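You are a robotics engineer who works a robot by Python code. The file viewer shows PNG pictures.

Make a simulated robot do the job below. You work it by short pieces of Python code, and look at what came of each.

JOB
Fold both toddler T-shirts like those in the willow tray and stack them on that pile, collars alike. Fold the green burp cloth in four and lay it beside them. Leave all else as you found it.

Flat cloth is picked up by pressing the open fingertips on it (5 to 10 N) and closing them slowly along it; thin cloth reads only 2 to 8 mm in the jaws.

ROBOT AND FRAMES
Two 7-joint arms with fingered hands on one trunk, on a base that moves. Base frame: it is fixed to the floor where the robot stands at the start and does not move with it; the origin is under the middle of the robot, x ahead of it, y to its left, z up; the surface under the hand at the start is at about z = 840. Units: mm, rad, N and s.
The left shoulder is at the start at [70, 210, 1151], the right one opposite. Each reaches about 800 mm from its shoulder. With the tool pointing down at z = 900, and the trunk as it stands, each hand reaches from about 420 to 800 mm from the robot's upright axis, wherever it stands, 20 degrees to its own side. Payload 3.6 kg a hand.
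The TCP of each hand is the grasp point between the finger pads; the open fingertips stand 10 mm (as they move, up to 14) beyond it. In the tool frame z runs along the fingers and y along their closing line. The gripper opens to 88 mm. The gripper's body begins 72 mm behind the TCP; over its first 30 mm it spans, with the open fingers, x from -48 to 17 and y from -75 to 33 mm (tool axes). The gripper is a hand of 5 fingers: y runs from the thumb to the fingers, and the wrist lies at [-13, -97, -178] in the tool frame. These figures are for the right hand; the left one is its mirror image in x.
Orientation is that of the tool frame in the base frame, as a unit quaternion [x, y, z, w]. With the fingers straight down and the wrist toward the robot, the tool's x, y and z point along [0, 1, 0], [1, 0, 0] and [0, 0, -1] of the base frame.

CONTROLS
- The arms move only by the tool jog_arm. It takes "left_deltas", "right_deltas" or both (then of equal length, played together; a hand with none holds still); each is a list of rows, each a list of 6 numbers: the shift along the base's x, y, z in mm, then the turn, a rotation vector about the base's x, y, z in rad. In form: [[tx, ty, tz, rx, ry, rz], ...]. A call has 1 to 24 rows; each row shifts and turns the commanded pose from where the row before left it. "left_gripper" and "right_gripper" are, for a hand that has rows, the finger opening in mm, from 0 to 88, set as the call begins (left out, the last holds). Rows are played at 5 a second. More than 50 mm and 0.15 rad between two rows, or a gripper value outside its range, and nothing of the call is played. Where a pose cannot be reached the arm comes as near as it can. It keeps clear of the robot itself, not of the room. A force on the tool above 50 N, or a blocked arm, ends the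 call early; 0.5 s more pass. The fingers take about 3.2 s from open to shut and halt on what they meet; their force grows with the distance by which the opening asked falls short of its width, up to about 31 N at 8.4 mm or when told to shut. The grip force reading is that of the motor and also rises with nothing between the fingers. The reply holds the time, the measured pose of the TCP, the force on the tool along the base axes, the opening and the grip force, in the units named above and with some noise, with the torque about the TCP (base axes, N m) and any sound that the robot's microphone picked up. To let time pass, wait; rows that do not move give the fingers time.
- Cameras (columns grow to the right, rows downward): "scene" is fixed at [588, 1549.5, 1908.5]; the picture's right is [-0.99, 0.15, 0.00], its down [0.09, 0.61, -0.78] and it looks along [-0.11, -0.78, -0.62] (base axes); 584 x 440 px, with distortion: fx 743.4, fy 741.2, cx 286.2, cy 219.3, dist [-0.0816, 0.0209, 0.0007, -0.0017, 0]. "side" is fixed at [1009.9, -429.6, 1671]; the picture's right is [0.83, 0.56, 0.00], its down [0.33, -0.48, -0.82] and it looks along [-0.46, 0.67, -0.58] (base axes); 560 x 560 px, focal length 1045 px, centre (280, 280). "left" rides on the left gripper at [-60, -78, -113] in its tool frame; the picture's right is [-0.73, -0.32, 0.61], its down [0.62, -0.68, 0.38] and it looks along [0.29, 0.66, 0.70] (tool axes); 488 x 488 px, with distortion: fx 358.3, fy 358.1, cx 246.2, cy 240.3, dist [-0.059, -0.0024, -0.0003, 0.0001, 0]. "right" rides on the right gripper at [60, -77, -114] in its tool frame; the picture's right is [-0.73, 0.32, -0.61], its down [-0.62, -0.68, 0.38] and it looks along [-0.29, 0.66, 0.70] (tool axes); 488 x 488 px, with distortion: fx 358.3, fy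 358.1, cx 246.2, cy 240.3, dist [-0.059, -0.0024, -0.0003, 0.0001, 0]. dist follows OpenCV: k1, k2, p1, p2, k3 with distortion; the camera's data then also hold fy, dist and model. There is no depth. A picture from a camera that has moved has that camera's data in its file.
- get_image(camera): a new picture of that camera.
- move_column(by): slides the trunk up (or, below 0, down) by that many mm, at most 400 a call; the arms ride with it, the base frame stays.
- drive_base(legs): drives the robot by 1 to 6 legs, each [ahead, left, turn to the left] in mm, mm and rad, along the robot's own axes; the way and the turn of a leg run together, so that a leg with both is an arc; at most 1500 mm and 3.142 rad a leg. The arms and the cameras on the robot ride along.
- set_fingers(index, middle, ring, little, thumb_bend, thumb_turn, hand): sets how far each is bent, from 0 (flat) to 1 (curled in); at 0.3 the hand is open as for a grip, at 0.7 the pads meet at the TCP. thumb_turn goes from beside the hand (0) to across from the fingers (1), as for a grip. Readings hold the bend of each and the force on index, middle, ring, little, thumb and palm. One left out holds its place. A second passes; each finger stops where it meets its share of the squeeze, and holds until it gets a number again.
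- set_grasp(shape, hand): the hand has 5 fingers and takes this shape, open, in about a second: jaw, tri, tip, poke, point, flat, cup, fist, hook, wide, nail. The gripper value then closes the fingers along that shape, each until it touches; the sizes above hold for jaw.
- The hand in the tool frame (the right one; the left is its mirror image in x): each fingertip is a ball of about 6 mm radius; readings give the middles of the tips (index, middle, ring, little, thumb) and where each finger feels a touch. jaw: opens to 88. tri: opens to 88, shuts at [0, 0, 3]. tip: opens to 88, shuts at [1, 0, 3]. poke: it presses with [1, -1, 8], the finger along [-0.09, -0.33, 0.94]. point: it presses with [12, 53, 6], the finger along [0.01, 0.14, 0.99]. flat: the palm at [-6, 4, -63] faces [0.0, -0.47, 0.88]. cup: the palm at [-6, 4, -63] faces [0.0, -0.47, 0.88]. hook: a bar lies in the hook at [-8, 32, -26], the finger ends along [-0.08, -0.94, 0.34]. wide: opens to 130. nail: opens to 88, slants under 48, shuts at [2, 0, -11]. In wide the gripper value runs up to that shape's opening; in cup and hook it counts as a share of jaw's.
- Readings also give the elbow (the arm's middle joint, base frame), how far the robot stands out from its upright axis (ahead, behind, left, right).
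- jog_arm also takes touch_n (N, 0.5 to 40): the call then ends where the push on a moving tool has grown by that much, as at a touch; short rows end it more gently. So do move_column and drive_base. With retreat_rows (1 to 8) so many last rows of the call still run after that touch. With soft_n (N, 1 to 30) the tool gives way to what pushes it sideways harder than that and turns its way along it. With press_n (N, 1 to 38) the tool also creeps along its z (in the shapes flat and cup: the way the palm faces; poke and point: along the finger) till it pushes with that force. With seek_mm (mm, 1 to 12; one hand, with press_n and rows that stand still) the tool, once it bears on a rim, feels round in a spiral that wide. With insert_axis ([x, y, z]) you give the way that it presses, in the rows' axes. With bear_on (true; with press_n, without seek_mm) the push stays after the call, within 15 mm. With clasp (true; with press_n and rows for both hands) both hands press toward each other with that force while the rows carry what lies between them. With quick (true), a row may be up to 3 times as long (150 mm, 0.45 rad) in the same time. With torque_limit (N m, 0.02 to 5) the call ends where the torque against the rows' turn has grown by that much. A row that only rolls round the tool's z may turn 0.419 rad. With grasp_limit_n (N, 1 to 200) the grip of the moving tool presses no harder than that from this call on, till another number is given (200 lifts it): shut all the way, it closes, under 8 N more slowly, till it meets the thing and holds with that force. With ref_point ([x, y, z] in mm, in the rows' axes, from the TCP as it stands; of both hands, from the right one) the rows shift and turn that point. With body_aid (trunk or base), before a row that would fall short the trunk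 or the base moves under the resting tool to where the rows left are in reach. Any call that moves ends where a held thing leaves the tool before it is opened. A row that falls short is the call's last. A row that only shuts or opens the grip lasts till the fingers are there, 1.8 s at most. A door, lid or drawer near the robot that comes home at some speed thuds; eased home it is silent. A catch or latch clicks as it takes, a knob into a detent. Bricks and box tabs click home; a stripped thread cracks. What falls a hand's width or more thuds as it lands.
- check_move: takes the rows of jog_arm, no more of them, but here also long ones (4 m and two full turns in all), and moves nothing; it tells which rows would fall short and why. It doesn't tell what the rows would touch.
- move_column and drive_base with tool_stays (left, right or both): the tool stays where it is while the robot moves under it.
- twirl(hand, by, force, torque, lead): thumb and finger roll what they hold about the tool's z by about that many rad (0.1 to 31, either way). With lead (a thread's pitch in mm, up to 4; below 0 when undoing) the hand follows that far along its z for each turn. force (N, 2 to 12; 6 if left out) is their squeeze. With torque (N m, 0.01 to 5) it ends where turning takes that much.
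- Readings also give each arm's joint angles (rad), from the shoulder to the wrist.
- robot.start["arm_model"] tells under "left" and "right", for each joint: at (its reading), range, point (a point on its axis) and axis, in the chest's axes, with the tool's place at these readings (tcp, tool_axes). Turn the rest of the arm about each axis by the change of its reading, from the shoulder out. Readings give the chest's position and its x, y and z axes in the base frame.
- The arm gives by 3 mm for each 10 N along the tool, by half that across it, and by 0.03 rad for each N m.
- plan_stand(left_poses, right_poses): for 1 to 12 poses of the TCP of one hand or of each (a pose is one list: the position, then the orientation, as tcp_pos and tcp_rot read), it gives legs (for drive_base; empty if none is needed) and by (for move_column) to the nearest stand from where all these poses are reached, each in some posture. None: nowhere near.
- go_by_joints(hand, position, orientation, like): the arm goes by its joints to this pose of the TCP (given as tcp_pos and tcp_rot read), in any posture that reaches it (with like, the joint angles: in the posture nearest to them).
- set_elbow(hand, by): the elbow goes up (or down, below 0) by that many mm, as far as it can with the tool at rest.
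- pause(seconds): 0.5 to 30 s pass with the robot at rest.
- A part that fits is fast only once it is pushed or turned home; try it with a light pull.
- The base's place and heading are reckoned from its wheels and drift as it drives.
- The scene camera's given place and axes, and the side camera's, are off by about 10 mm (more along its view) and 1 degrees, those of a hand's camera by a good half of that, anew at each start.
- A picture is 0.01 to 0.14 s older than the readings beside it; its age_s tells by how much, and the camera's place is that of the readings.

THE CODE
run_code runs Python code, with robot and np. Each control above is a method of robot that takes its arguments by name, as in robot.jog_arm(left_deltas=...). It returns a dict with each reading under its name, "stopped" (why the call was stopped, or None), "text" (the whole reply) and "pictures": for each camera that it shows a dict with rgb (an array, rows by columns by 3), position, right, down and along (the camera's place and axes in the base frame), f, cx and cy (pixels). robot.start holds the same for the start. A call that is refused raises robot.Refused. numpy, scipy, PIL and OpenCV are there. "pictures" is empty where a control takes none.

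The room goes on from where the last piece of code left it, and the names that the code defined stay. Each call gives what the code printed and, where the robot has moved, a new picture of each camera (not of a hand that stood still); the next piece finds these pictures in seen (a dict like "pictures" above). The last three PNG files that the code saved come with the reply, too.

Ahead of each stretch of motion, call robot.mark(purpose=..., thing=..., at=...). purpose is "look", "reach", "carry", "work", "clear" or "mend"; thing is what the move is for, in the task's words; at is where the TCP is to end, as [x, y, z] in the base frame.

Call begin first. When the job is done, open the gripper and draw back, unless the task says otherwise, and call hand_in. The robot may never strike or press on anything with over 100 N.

Request:
begin()

```text
The code runs in /workdir/runs/start0.
time_s: 0.0
left_tcp_pos: [296.6, 446.3, 1057.8]
left_tcp_rot: [0.708, 0.706, 0.0, 0.002]
left_ft_force: [0.0, 0.0, 0.0]
left_ft_torque: [0.0, 0.0, 0.0]
left_opening: 87.8
left_grasp_force: 0.1
left_shape: jaw
left_bend: [0.3, 0.3, 0.3, 0.3, 0.3, 0.97]
left_finger forces: [0.0, 0.0, 0.0, 0.0, 0.1, 0.0]
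left_fingertips: [[-5.3, 48.9, 1.7], [9.7, 50.0, 2.7], [23.6, 50.0, -0.2], [35.8, 47.6, -16.3], [-0.6, -49.8, 0.9]]
left_joint angles: [-1.161, 1.005, 1.677, 2.327, 1.6, -1.412, 0.194]
left_elbow: [-60.0, 485.0, 1098.0]
right_tcp_pos: [568.4, 13.6, 1090.5]
right_tcp_rot: [0.707, 0.707, 0.0, 0.0]
right_ft_force: [0.0, 0.0, 0.0]
right_ft_torque: [0.0, 0.0, 0.0]
right_opening: 87.8
right_grasp_force: 0.1
right_shape: jaw
right_bend: [0.3, 0.3, 0.3, 0.3, 0.3, 0.97]
right_finger forces: [0.0, 0.0, 0.0, 0.0, 0.0, 0.0]
right_fingertips: [[4.5, 48.7, 1.3], [-9.3, 51.0, 3.0], [-23.1, 49.9, 0.4], [-36.7, 47.9, -16.2], [0.2, -50.8, 0.7]]
right_joint angles: [2.124, 0.246, -1.918, 1.559, 1.478, -1.201, 1.347]
right_elbow: [334.0, -258.0, 1302.0]
trunk travel left (down, up): [-687.0, 253.0]
robot x, y, heading: [-0.9, -1.5, 0.001]
stands out: [630.0, 270.0, 550.0, 320.0]
chest position: [2.0, 1.8, 1150.7]
chest axes: [[1.0, 0.0, -0.0017], [0.0, 1.0, -0.0015], [0.0017, 0.0015, 1.0]]
at 0 s; pictures: scene, right, left, side
```

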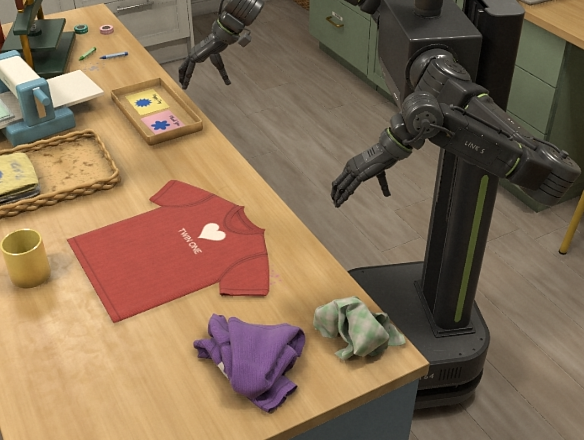

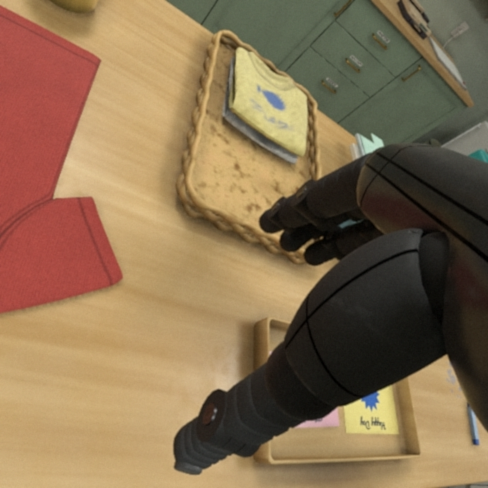

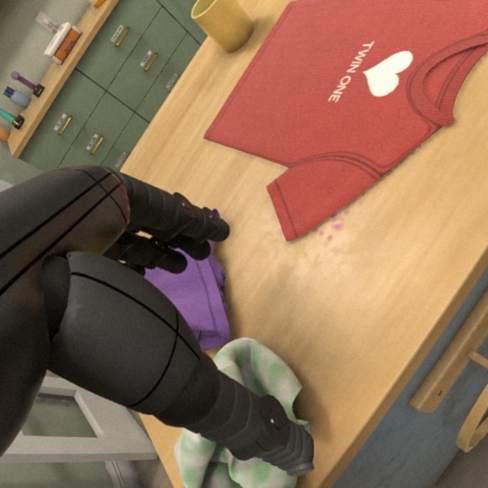

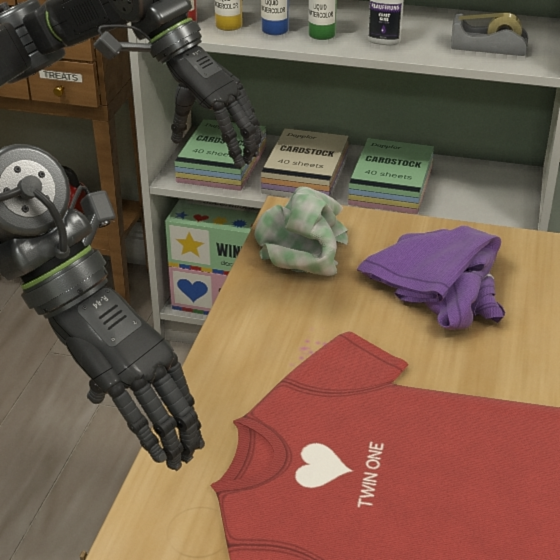

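```python
import numpy as np, cv2, os
from PIL import Image
print(robot.start.keys())
P0 = robot.start['pictures']
for k,v in P0.items():
    print(k, {kk:(vv if kk!='rgb' else vv.shape) for kk,vv in v.items()})
print(robot.start['arm_model'])
def up(img, name, s=2, box=None):
    im = Image.fromarray(img)
    if box: im = im.crop(box)
    im = im.resize((int(im.width*s), int(im.height*s)), Image.LANCZOS)
    im.save(name)
up(P0['scene']['rgb'],'scene.png',2.5)
up(P0['right']['rgb'],'right.png',5,(160,10,360,280))
up(P0['side']['rgb'],'side.png',2.2)
print(os.getcwd())
```

```text
dict_keys(['stopped', 'text', 'time_s', 'left_tcp_pos', 'left_tcp_rot', 'left_ft_force', 'left_ft_torque', 'left_opening', 'left_grasp_force', 'left_shape', 'left_bend', 'left_finger forces', 'left_fingertips', 'left_joint angles', 'left_elbow', 'right_tcp_pos', 'right_tcp_rot', 'right_ft_force', 'right_ft_torque', 'right_opening', 'right_grasp_force', 'right_shape', 'right_bend', 'right_finger forces', 'right_fingertips', 'right_joint angles', 'right_elbow', 'trunk travel left (down, up)', 'robot x, y, heading', 'stands out', 'chest position', 'chest axes', 'pictures', 'arm_model'])
scene {'position': array([ 588. , 1549.5, 1908.5]), 'right': array([-0.9894,  0.1454,  0.    ]), 'down': array([ 0.0904,  0.615 , -0.7833]), 'along': array([-0.1139, -0.775 , -0.6217]), 'f': 743.4, 'cx': 286.2, 'cy': 219.3, 'fy': 741.2, 'dist': array([-0.0816,  0.0209,  0.0007, -0.0017,  0.    ]), 'model': 'radial', 'age_s': 0.056, 'rgb': (440, 584, 3)}
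right {'position': array([ 491.3,   74.3, 1203.8]), 'right': array([ 0.3233, -0.7251,  0.6081]), 'down': array([-0.6822, -0.6239, -0.3813]), 'along': array([ 0.6558, -0.2917, -0.6963]), 'f': 358.3, 'cx': 246.2, 'cy': 240.3, 'fy': 358.1, 'dist': array([-0.059 , -0.0024, -0.0003,  0.0001,  0.    ]), 'model': 'radial', 'age_s': 0.044, 'rgb': (488, 488, 3)}
left {'position': array([ 218.6,  387.6, 1171.1]), 'right': array([-0.3223, -0.7281, -0.605 ]), 'down': array([-0.6788,  0.6232, -0.3885]), 'along': array([ 0.6599,  0.2854, -0.6951]), 'f': 358.3, 'cx': 246.2, 'cy': 240.3, 'fy': 358.1, 'dist': array([-0.059 , -0.0024, -0.0003,  0.0001,  0.    ]), 'model': 'radial', 'age_s': 0.031, 'rgb': (488, 488, 3)}
side {'position': array([1009.9, -429.6, 1671. ]), 'right': array([0.8264, 0.5631, 0.    ]), 'down': array([ 0.3252, -0.4773, -0.8163]), 'along': array([-0.4596,  0.6746, -0.5776]), 'f': 1045.0, 'cx': 280.0, 'cy': 280.0, 'age_s': 0.108, 'rgb': (560, 560, 3)}
{'left': {'at': [-1.15977, 1.00514, 1.67709, 2.326, 1.60012, -1.41145, 0.19391], 'range': [[-1.15192, 2.96706], [-0.40143, 2.56563], [-2.56563, 2.56563], [0.03491, 2.51327], [-2.86234, 2.86234], [-1.41372, 1.41372], [-3.00197, 3.00197]], 'point': [[68.0, 140.6, 0.5], [68.0, 208.5, 0.6], [22.8, 286.2, -19.1], [-61.5, 483.1, -52.3], [23.3, 493.8, -5.0], [194.7, 455.9, 86.7], [228.1, 455.8, 43.0]], 'axis': [[0.0, -1.0, -0.0015], [0.4011, 0.0014, -0.916], [0.491, -0.8445, 0.2137], [0.4808, 0.0582, -0.8749], [-0.8655, 0.1913, -0.4629], [-0.1544, -0.9811, -0.1167], [-0.6078, 0.0012, 0.7941]], 'slides': [False, False, False, False, False, False, False], 'tcp': [292.9, 443.1, -90.4], 'tool_axes': [[0.0014, 1.0, -0.0004], [1.0, -0.0014, 0.0075], [0.0075, -0.0004, -1.0]]}, 'right': {'at': [2.12372, 0.24539, -1.91812, 1.55893, 1.47794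, -1.20044, 1.34757], 'range': [[-1.15192, 2.96706], [-0.40143, 2.56563], [-2.56563, 2.56563], [0.03491, 2.51327], [-2.86234, 2.86234], [-1.41372, 1.41372], [-3.00197, 3.00197]], 'point': [[68.0, -144.1, 0.0], [68.0, -212.1, -0.1], [143.9, -234.5, 46.9], [331.8, -260.2, 151.7], [391.4, -182.9, 151.5], [467.3, -2.8, 119.5], [500.5, -2.7, 75.6]], 'axis': [[0.0, -1.0, -0.0015], [0.5266, 0.0013, -0.8501], [0.8246, -0.2436, 0.5105], [-0.4249, 0.3289, 0.8434], [0.3831, 0.9094, -0.1617], [0.7773, -0.2228, 0.5884], [0.6039, 0.0019, -0.7971]], 'slides': [False, False, False, False, False, False, False], 'tcp': [564.6, 10.2, -58.1], 'tool_axes': [[0.0, 1.0, 0.0024], [1.0, 0.0, 0.0026], [0.0026, 0.0024, -1.0]]}}
/workdir/runs/start0
at 0 s; pictures: scene.png, right.png, side.png
```

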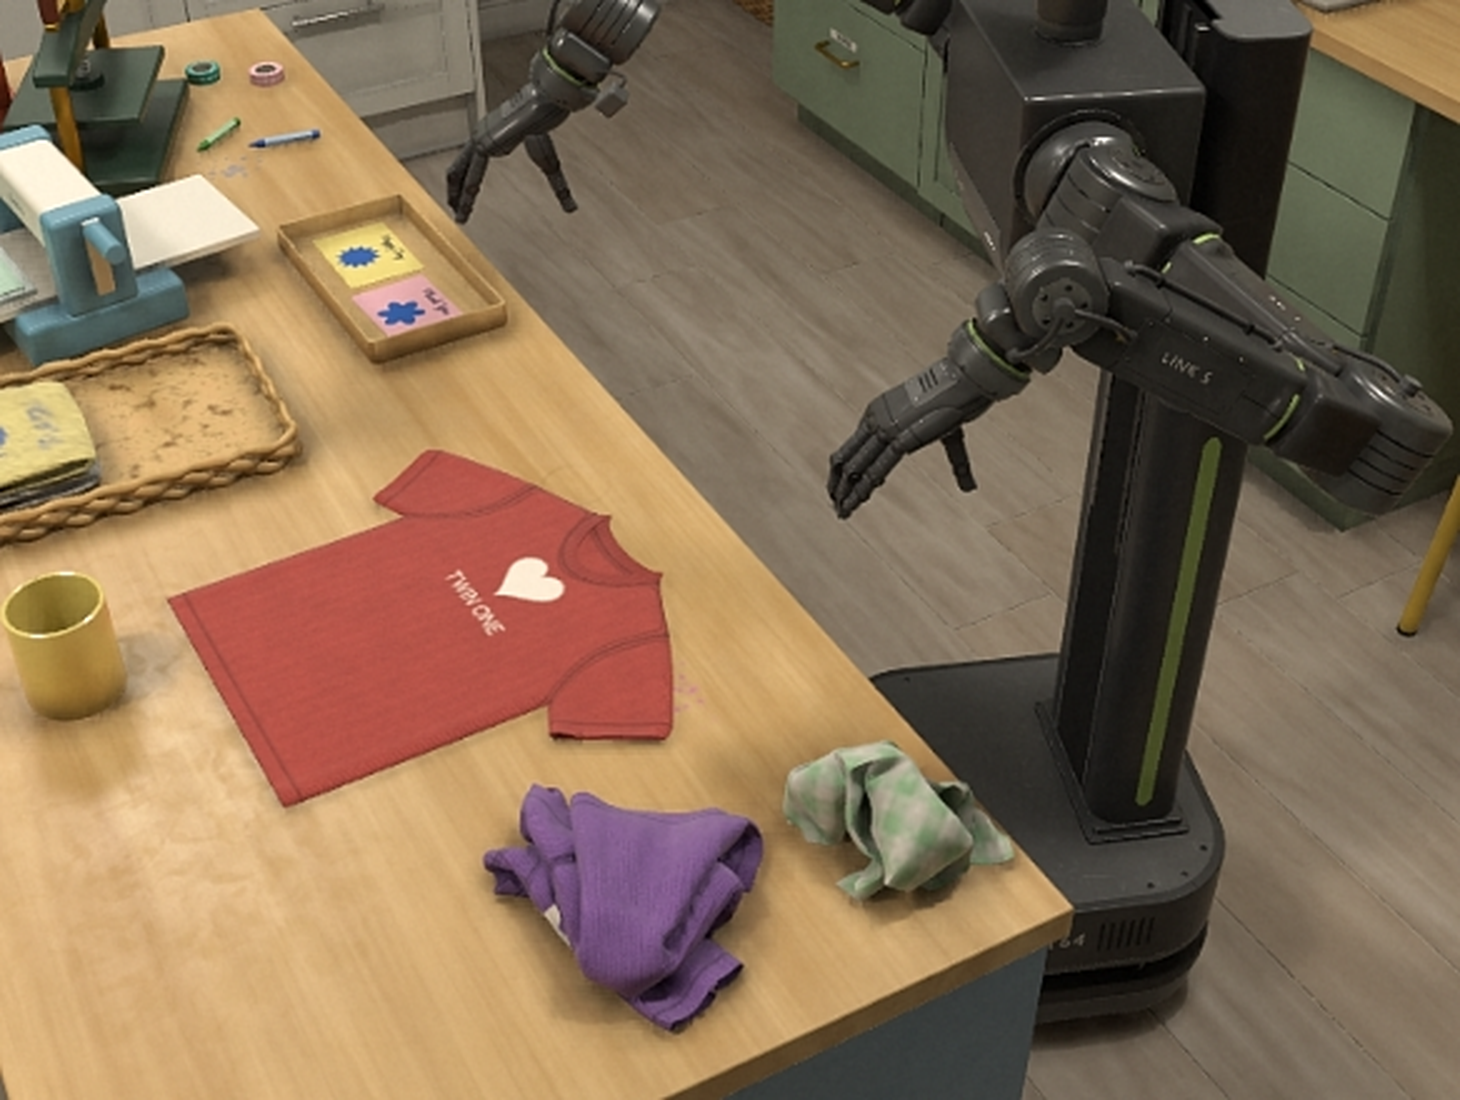

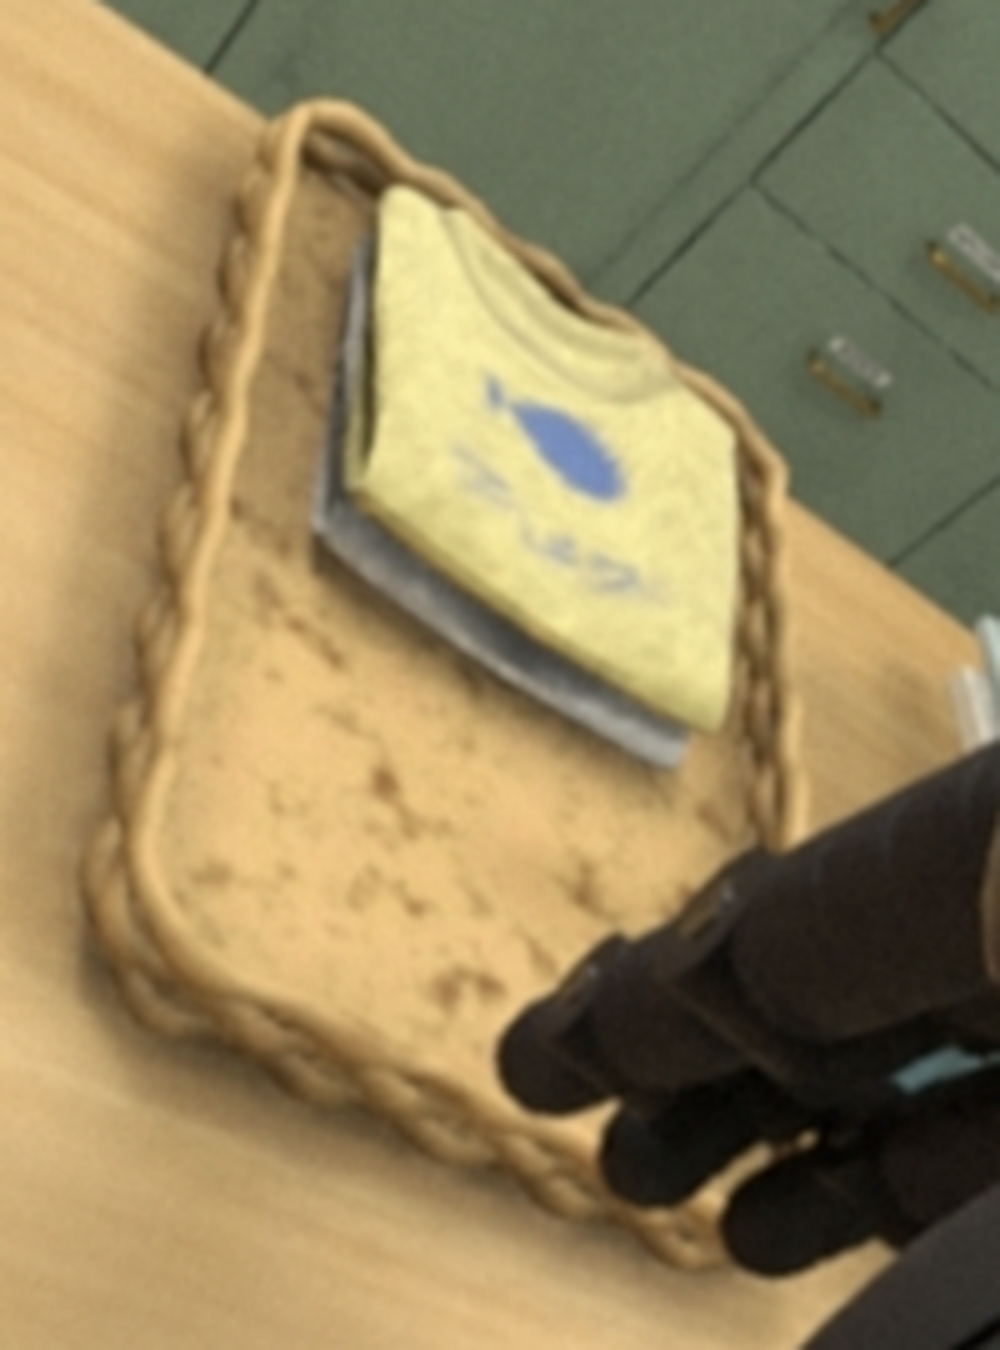

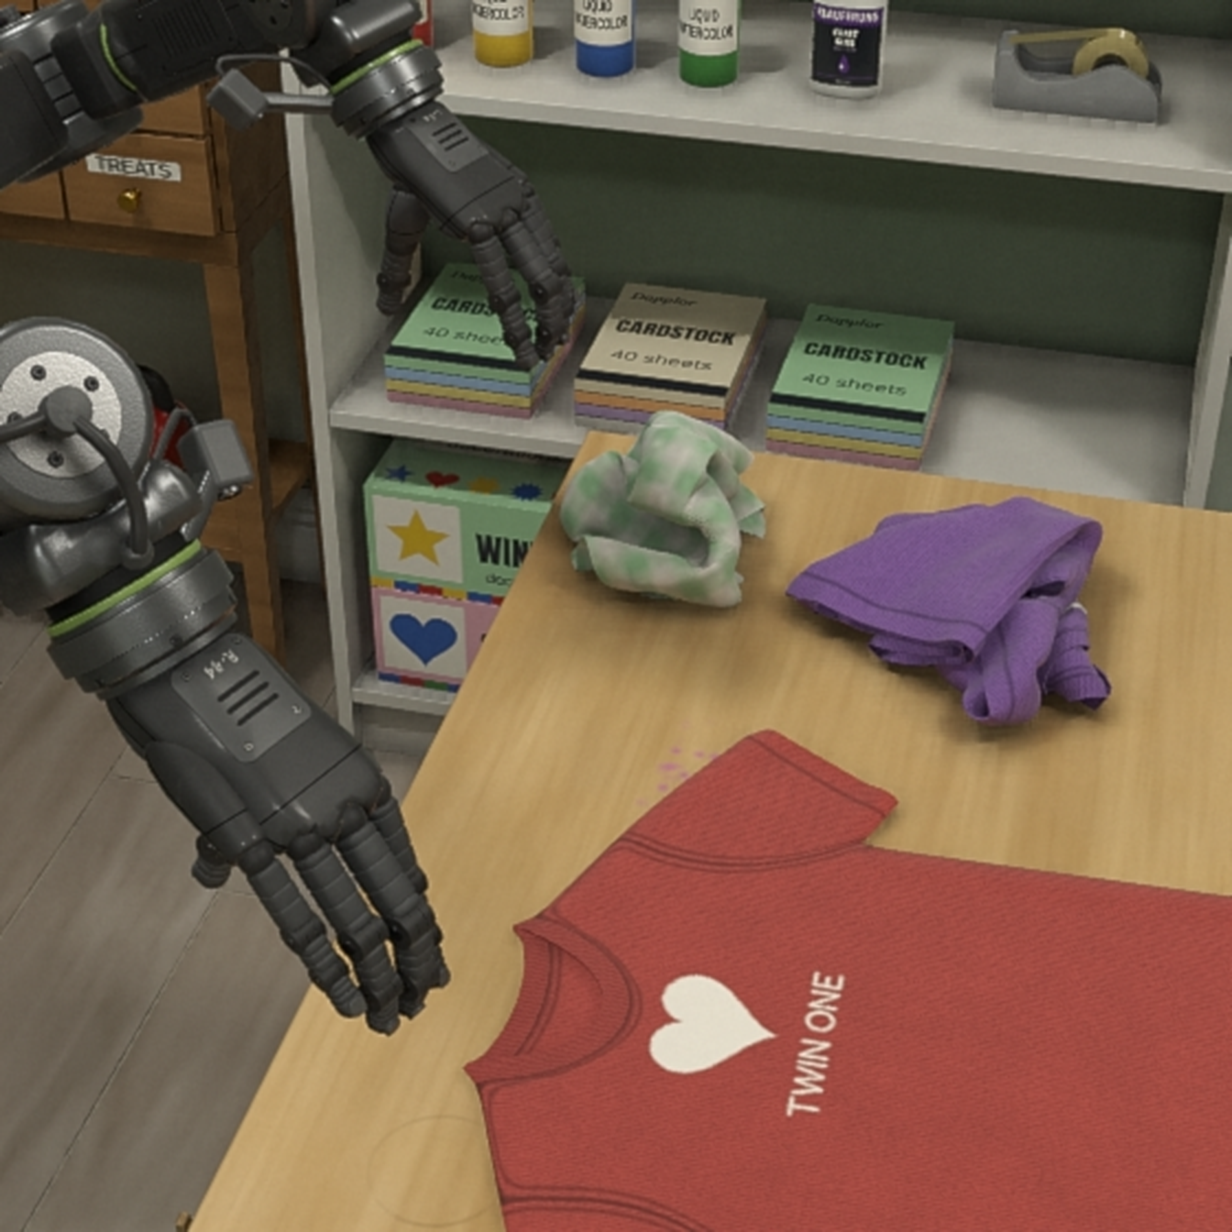

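```python
from scipy.spatial.transform import Rotation as R
def camK(c):
    K=np.array([[c['f'],0,c['cx']],[0,c.get('fy',c['f']),c['cy']],[0,0,1.]])
    d=np.array(c.get('dist',np.zeros(5)),float)
    Rm=np.array([c['right'],c['down'],c['along']],float)
    return K,d,Rm,np.array(c['position'],float)
def proj(c,P):
    K,d,Rm,t=camK(c); P=np.atleast_2d(P).astype(float)
    X=(P-t)@Rm.T
    z=X[:,2]; x=X[:,0]/z; y=X[:,1]/z
    r2=x*x+y*y; k=1+d[0]*r2+d[1]*r2**2+d[4]*r2**3
    xd=x*k+2*d[2]*x*y+d[3]*(r2+2*x*x); yd=y*k+d[2]*(r2+2*y*y)+2*d[3]*x*y
    uv=np.stack([K[0,0]*xd+K[0,2],K[1,1]*yd+K[1,2]],1)
    uv[(z<=1)|(r2>2.2)]=-1e4
    return uv
def ray(c,uv):
    K,d,Rm,t=camK(c)
    n=cv2.undistortPoints(np.array(uv,float).reshape(-1,1,2),K,d).reshape(-1,2)
    v=np.c_[n,np.ones(len(n))]@Rm
    return t,v/np.linalg.norm(v,axis=1,keepdims=True)
def hit(c,uv,z=840):
    t,v=ray(c,uv); s=(z-t[2])/v[:,2]
    return t+v*s[:,None]
def tri(obs):
    A=np.zeros((3,3));b=np.zeros(3);L=[]
    for c,uv in obs:
        t,v=ray(c,uv); v=v[0]; M=np.eye(3)-np.outer(v,v);A+=M;b+=M@t;L.append((M,t))
    p=np.linalg.solve(A,b)
    return p,[round(float(np.linalg.norm(M@(p-t))),1) for M,t in L]
def ortho(c,name=None,xr=(200,1200),yr=(-400,900),z=840,s=1.0,grid=50,marks=None):
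    # picture: up = +x, left = +y
    H=int((xr[1]-xr[0])*s);W=int((yr[1]-yr[0])*s)
    X=xr[1]-(np.arange(H)+.5)/s; Y=yr[1]-(np.arange(W)+.5)/s
    XX,YY=np.meshgrid(X,Y,indexing='ij')
    uv=proj(c,np.c_[XX.ravel(),YY.ravel(),np.full(XX.size,z)]).astype(np.float32)
    im=cv2.remap(np.ascontiguousarray(c['rgb']),uv[:,0].reshape(H,W),uv[:,1].reshape(H,W),cv2.INTER_CUBIC)
    raw=im.copy()
    if grid:
        ov=im.copy()
        for x in range(int(np.ceil(xr[0]/grid))*grid,xr[1]+1,grid):
            r=int((xr[1]-x)*s); cv2.line(ov,(0,r),(W,r),(0,255,255) if x%100==0 else (255,255,255),1)
        for y in range(int(np.ceil(yr[0]/grid))*grid,yr[1]+1,grid):
            q=int((yr[1]-y)*s); cv2.line(ov,(q,0),(q,H),(0,255,255) if y%100==0 else (255,255,255),1)
        im=cv2.addWeighted(ov,.3,im,.7,0)
        for x in range(int(np.ceil(xr[0]/grid))*grid,xr[1]+1,grid):
            cv2.putText(im,str(x),(2,int((xr[1]-x)*s)-2),0,.42,(0,0,255),1,cv2.LINE_AA)
        for y in range(int(np.ceil(yr[0]/grid))*grid,yr[1]+1,grid):
            cv2.putText(im,str(y),(int((yr[1]-y)*s)+2,12),0,.42,(0,0,255),1,cv2.LINE_AA)
    if marks is not None:
        for m in marks: cv2.circle(im,(int((yr[1]-m[1])*s),int((xr[1]-m[0])*s)),4,(0,255,0),1,cv2.LINE_AA)
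    if name: Image.fromarray(im).save(name)
    return im
ortho(P0['scene'],'o_scene.png',xr=(200,1250),yr=(-500,900))
ortho(P0['right'],'o_right.png',xr=(300,1350),yr=(-500,600))
a=ortho(P0['left'],None,xr=(200,1100),yr=(0,900),s=0.9);b=ortho(P0['side'],None,xr=(200,1100),yr=(0,900),s=0.9)
Image.fromarray(np.hstack([a,b])).save('o_ls.png')
```

```text
at 0 s; pictures: o_scene.png, o_right.png, o_ls.png
```

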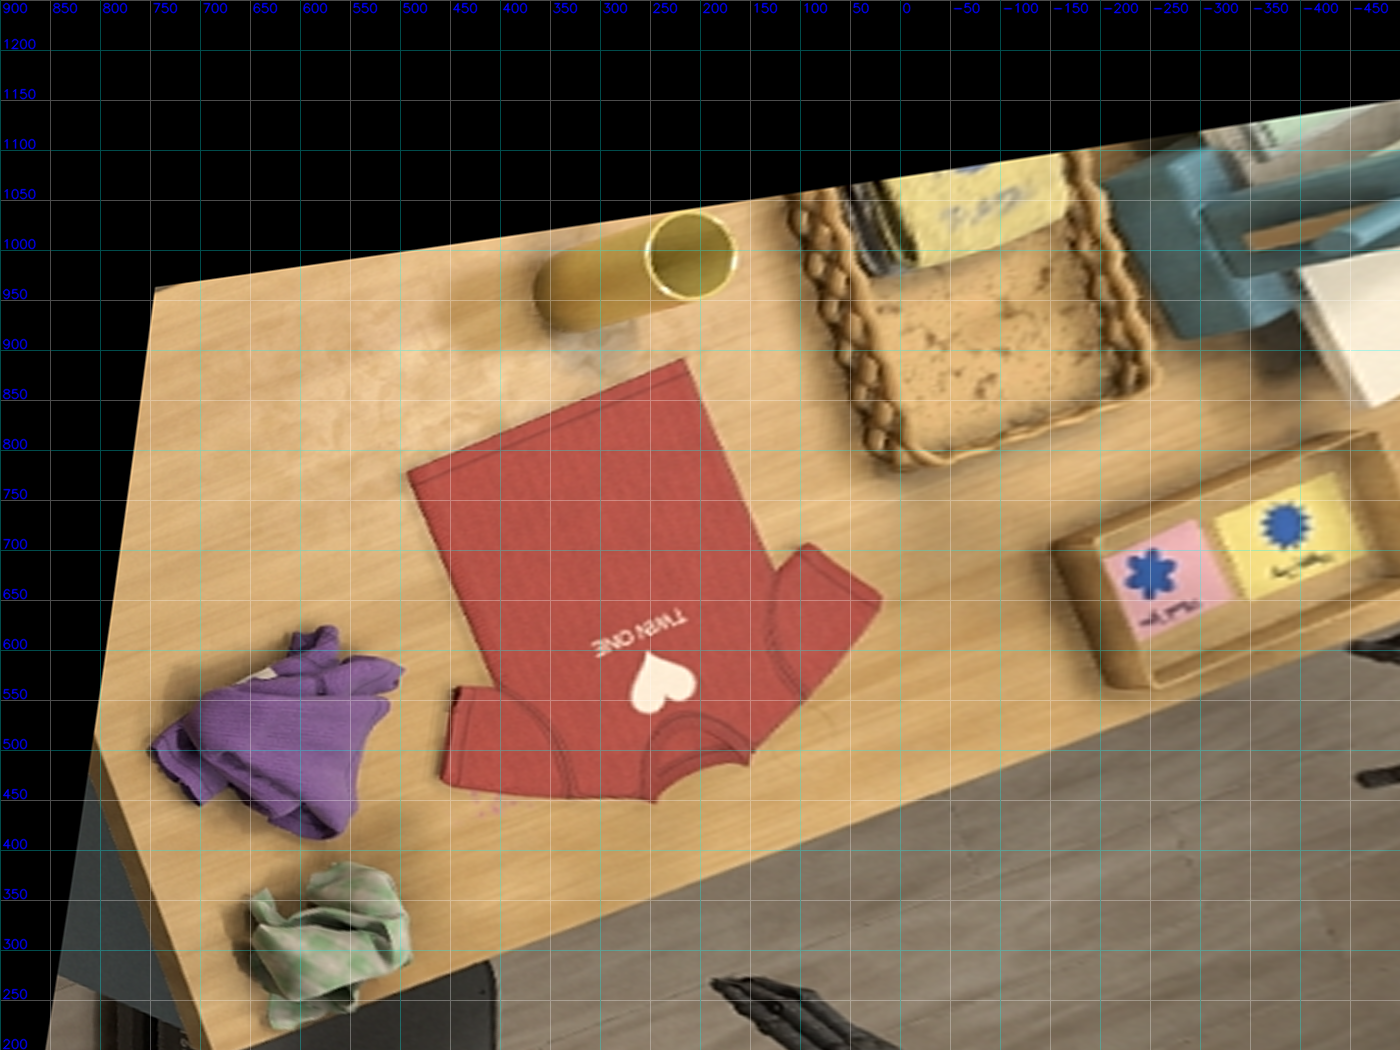

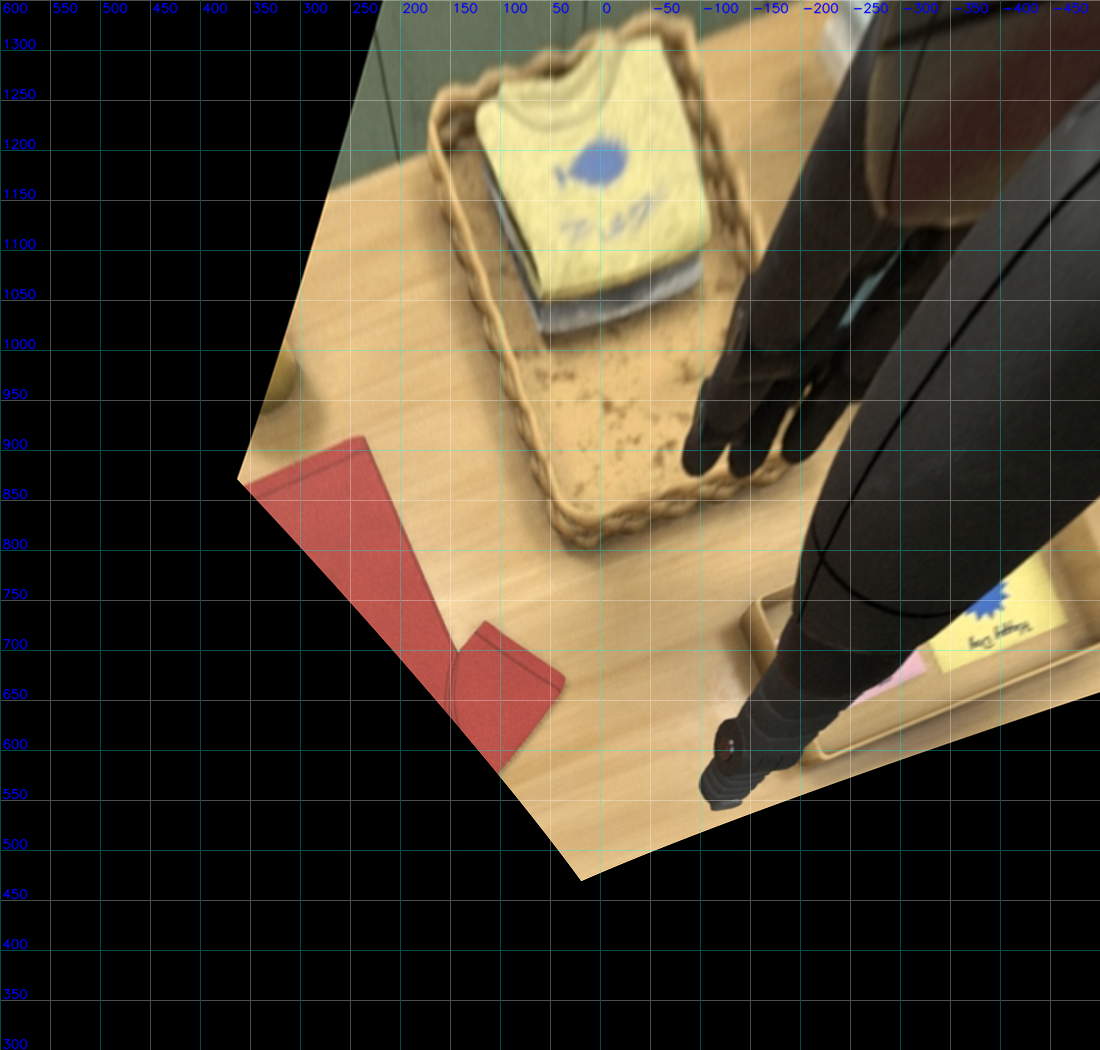

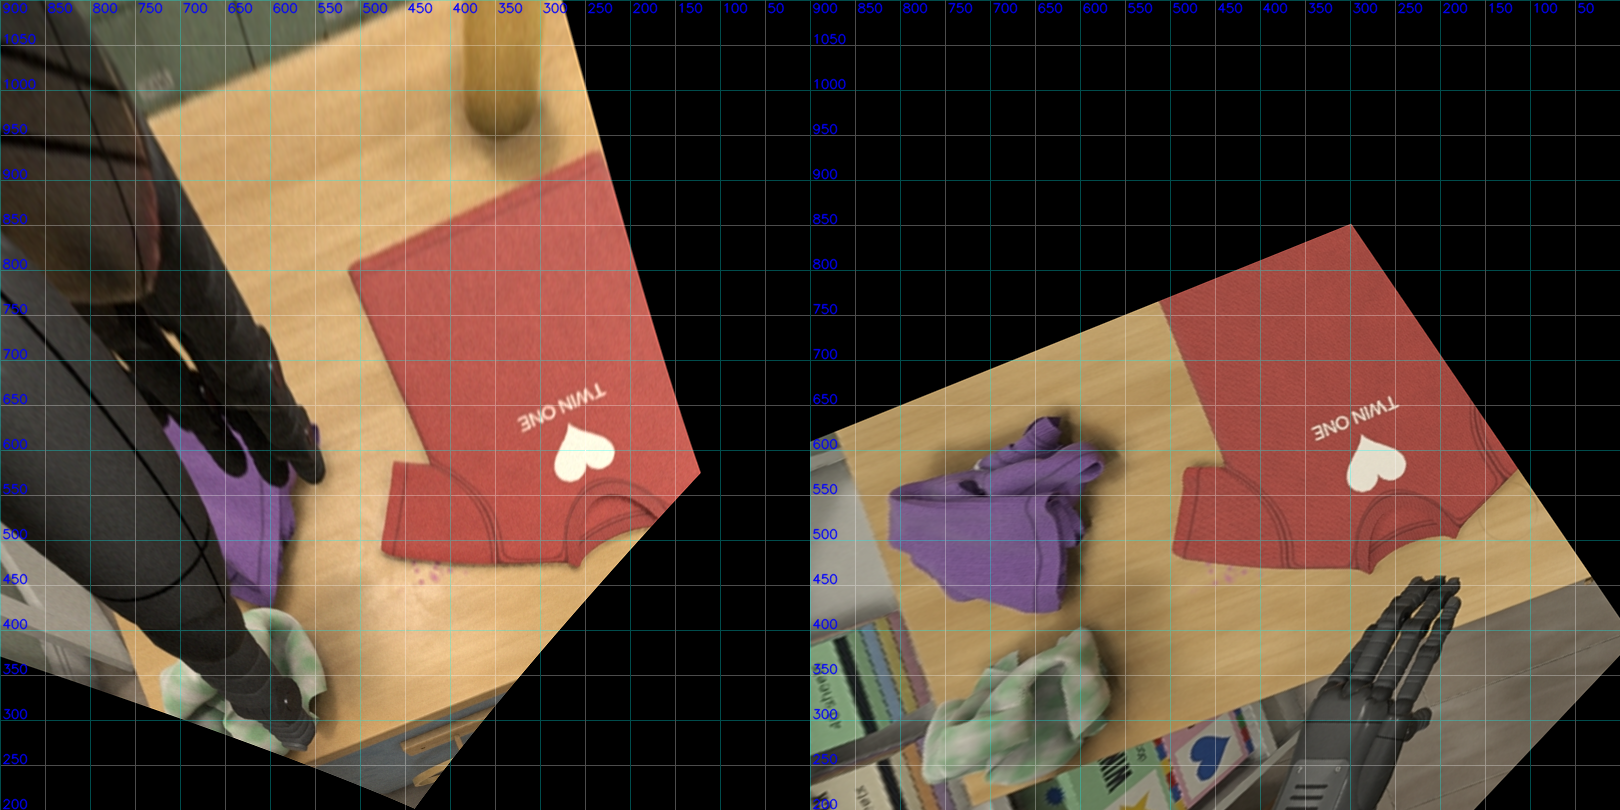

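```python
def snap(cam,n=4):
    ims=[];c=None
    for i in range(n):
        r=robot.get_image(camera=cam)
        c=r['pictures'][cam] if 'pictures' in r else r
        ims.append(c['rgb'].astype(np.float32))
    c=dict(c); c['rgb']=np.clip(np.mean(ims,0),0,255).astype(np.uint8)
    return c
r=robot.get_image(camera='scene'); print(r.keys()); print(r.get('text'))
A0={k:snap(k,6) for k in ['scene','side','left','right']}
S0=robot.start
def tips(S,h):
    Rm=R.from_quat(S[h+'_tcp_rot']).as_matrix()
    return np.array(S[h+'_tcp_pos'])+np.array(S[h+'_fingertips'])@Rm.T
def zoom(c,box,s,pts=None,step=10):
    im=Image.fromarray(c['rgb']).crop(box); im=np.array(im.resize((int(im.width*s),int(im.height*s)),Image.BICUBIC))
    ov=im.copy()
    for u in range((box[0]//step+1)*step,box[2],step):
        q=int((u+.5-box[0])*s); cv2.line(ov,(q,0),(q,im.shape[0]),(0,255,255),1)
    for v in range((box[1]//step+1)*step,box[3],step):
        q=int((v+.5-box[1])*s); cv2.line(ov,(0,q),(im.shape[1],q),(0,255,255),1)
    im=cv2.addWeighted(ov,.25,im,.75,0)
    for u in range((box[0]//step+1)*step,box[2],step):
        cv2.putText(im,str(u),(int((u+.5-box[0])*s)-12,12),0,.4,(0,0,255),1,cv2.LINE_AA)
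    for v in range((box[1]//step+1)*step,box[3],step):
        cv2.putText(im,str(v),(0,int((v+.5-box[1])*s)+4),0,.4,(0,0,255),1,cv2.LINE_AA)
    if pts is not None:
        for p in pts: cv2.circle(im,(int((p[0]+.5-box[0])*s),int((p[1]+.5-box[1])*s)),4,(255,0,0),1,cv2.LINE_AA)
    return im
def mosaic(ims,name,cols=2):
    h=max(i.shape[0] for i in ims);w=max(i.shape[1] for i in ims)
    rows=(len(ims)+cols-1)//cols
    M=np.zeros((rows*h,cols*w,3),np.uint8)
    for k,i in enumerate(ims): M[(k//cols)*h:(k//cols)*h+i.shape[0],(k%cols)*w:(k%cols)*w+i.shape[1]]=i
    Image.fromarray(M).save(name)
T=np.vstack([tips(S0,'left'),tips(S0,'right')])
for k in A0: print(k,np.round(proj(A0[k],T),1).tolist())
mosaic([zoom(A0['scene'],(165,35,245,105),8,proj(A0['scene'],T)),zoom(A0['scene'],(320,155,400,225),8,proj(A0['scene'],T)),
        zoom(A0['side'],(160,100,280,200),5.4,proj(A0['side'],T)),zoom(A0['side'],(80,375,215,485),4.8,proj(A0['side'],T))],'z1.png')
mosaic([zoom(A0['left'],(140,180,340,488),3,proj(A0['left'],T),20),zoom(A0['right'],(150,180,350,488),3,proj(A0['right'],T),20)],'z2.png')
```

```text
dict_keys(['stopped', 'text', 'taken', 'pictures'])
taken
scene [[327.5, 200.4], [328.4, 205.6], [329.8, 208.8], [332.7, 205.8], [378.5, 197.3], [176.2, 89.6], [175.0, 87.5], [175.3, 83.7], [175.3, 74.5], [219.5, 85.4]]
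side [[230.7, 171.4], [238.9, 167.3], [245.6, 160.6], [249.6, 144.3], [169.0, 147.3], [187.4, 450.4], [178.8, 463.7], [166.1, 471.4], [151.1, 465.5], [89.3, 404.6]]
left [[225.8, 223.6], [205.7, 241.6], [183.5, 256.0], [144.5, 262.8], [300.4, 428.8], [-10000.0, -10000.0], [-10000.0, -10000.0], [-10000.0, -10000.0], [-10000.0, -10000.0], [-10000.0, -10000.0]]
right [[-10000.0, -10000.0], [-10000.0, -10000.0], [-10000.0, -10000.0], [-10000.0, -10000.0], [-10000.0, -10000.0], [269.7, 226.2], [287.6, 241.5], [308.7, 257.5], [350.3, 265.3], [194.1, 434.6]]
at 0 s; pictures: z1.png, z2.png
```

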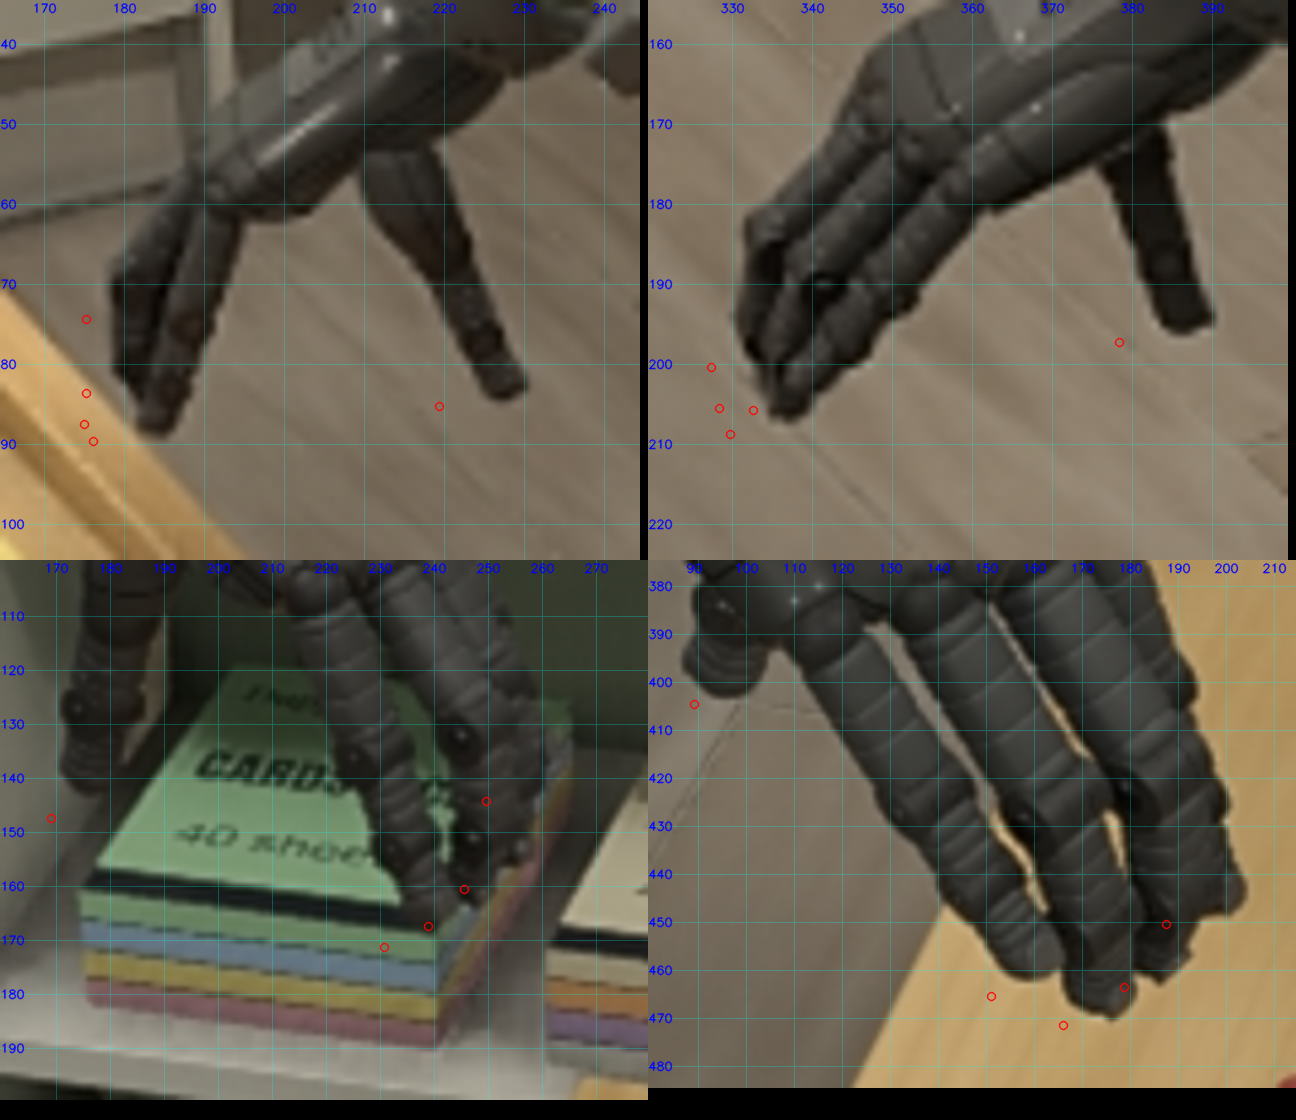

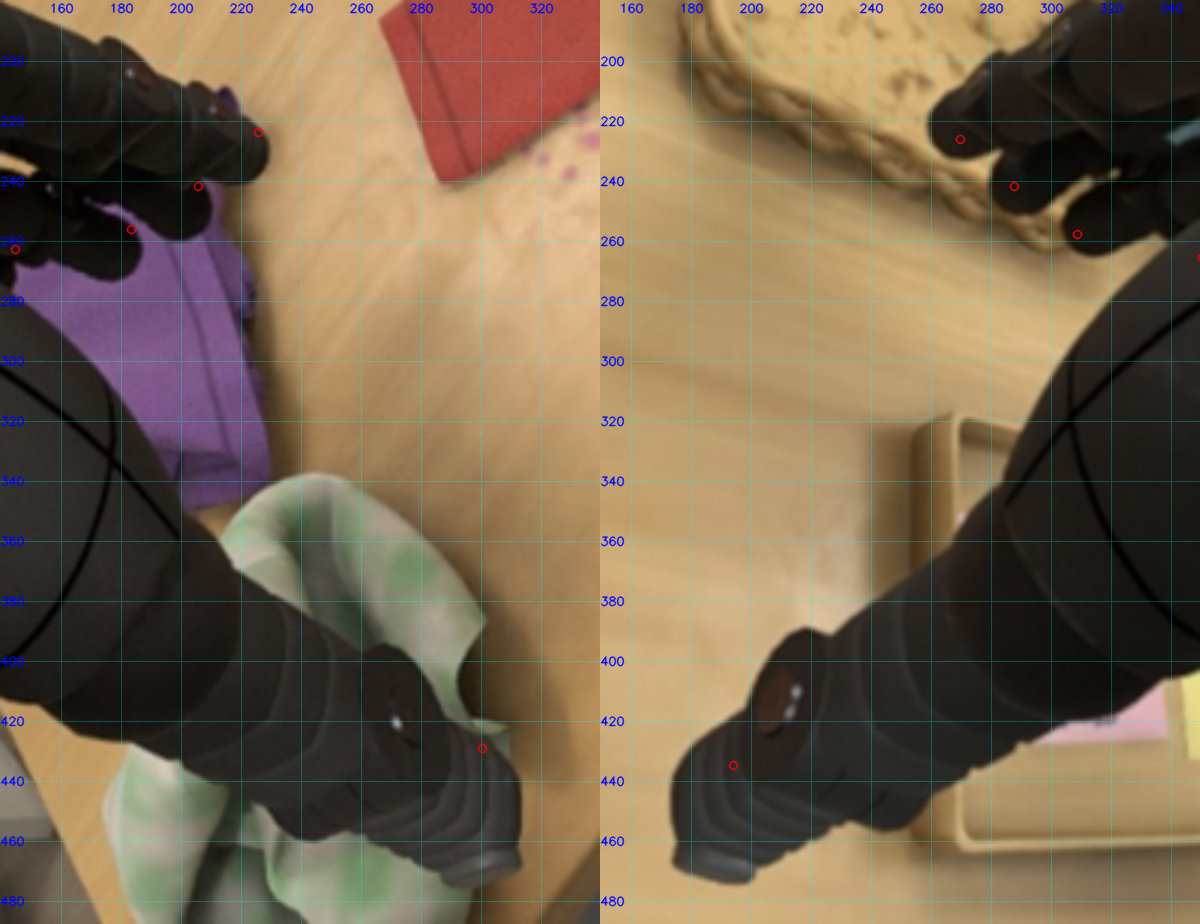

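```python
Image.fromarray(zoom(A0['scene'],(55,170,285,330),6)).save('z1.png')
mosaic([zoom(A0['side'],(200,320,420,560),3.6,None,20),zoom(A0['left'],(195,0,488,250),3.4,None,20)],'z2.png')
Image.fromarray(zoom(A0['right'],(0,0,340,330),4,None,10)).save('z3.png')
```

```text
at 0 s; pictures: z1.png, z2.png, z3.png
```

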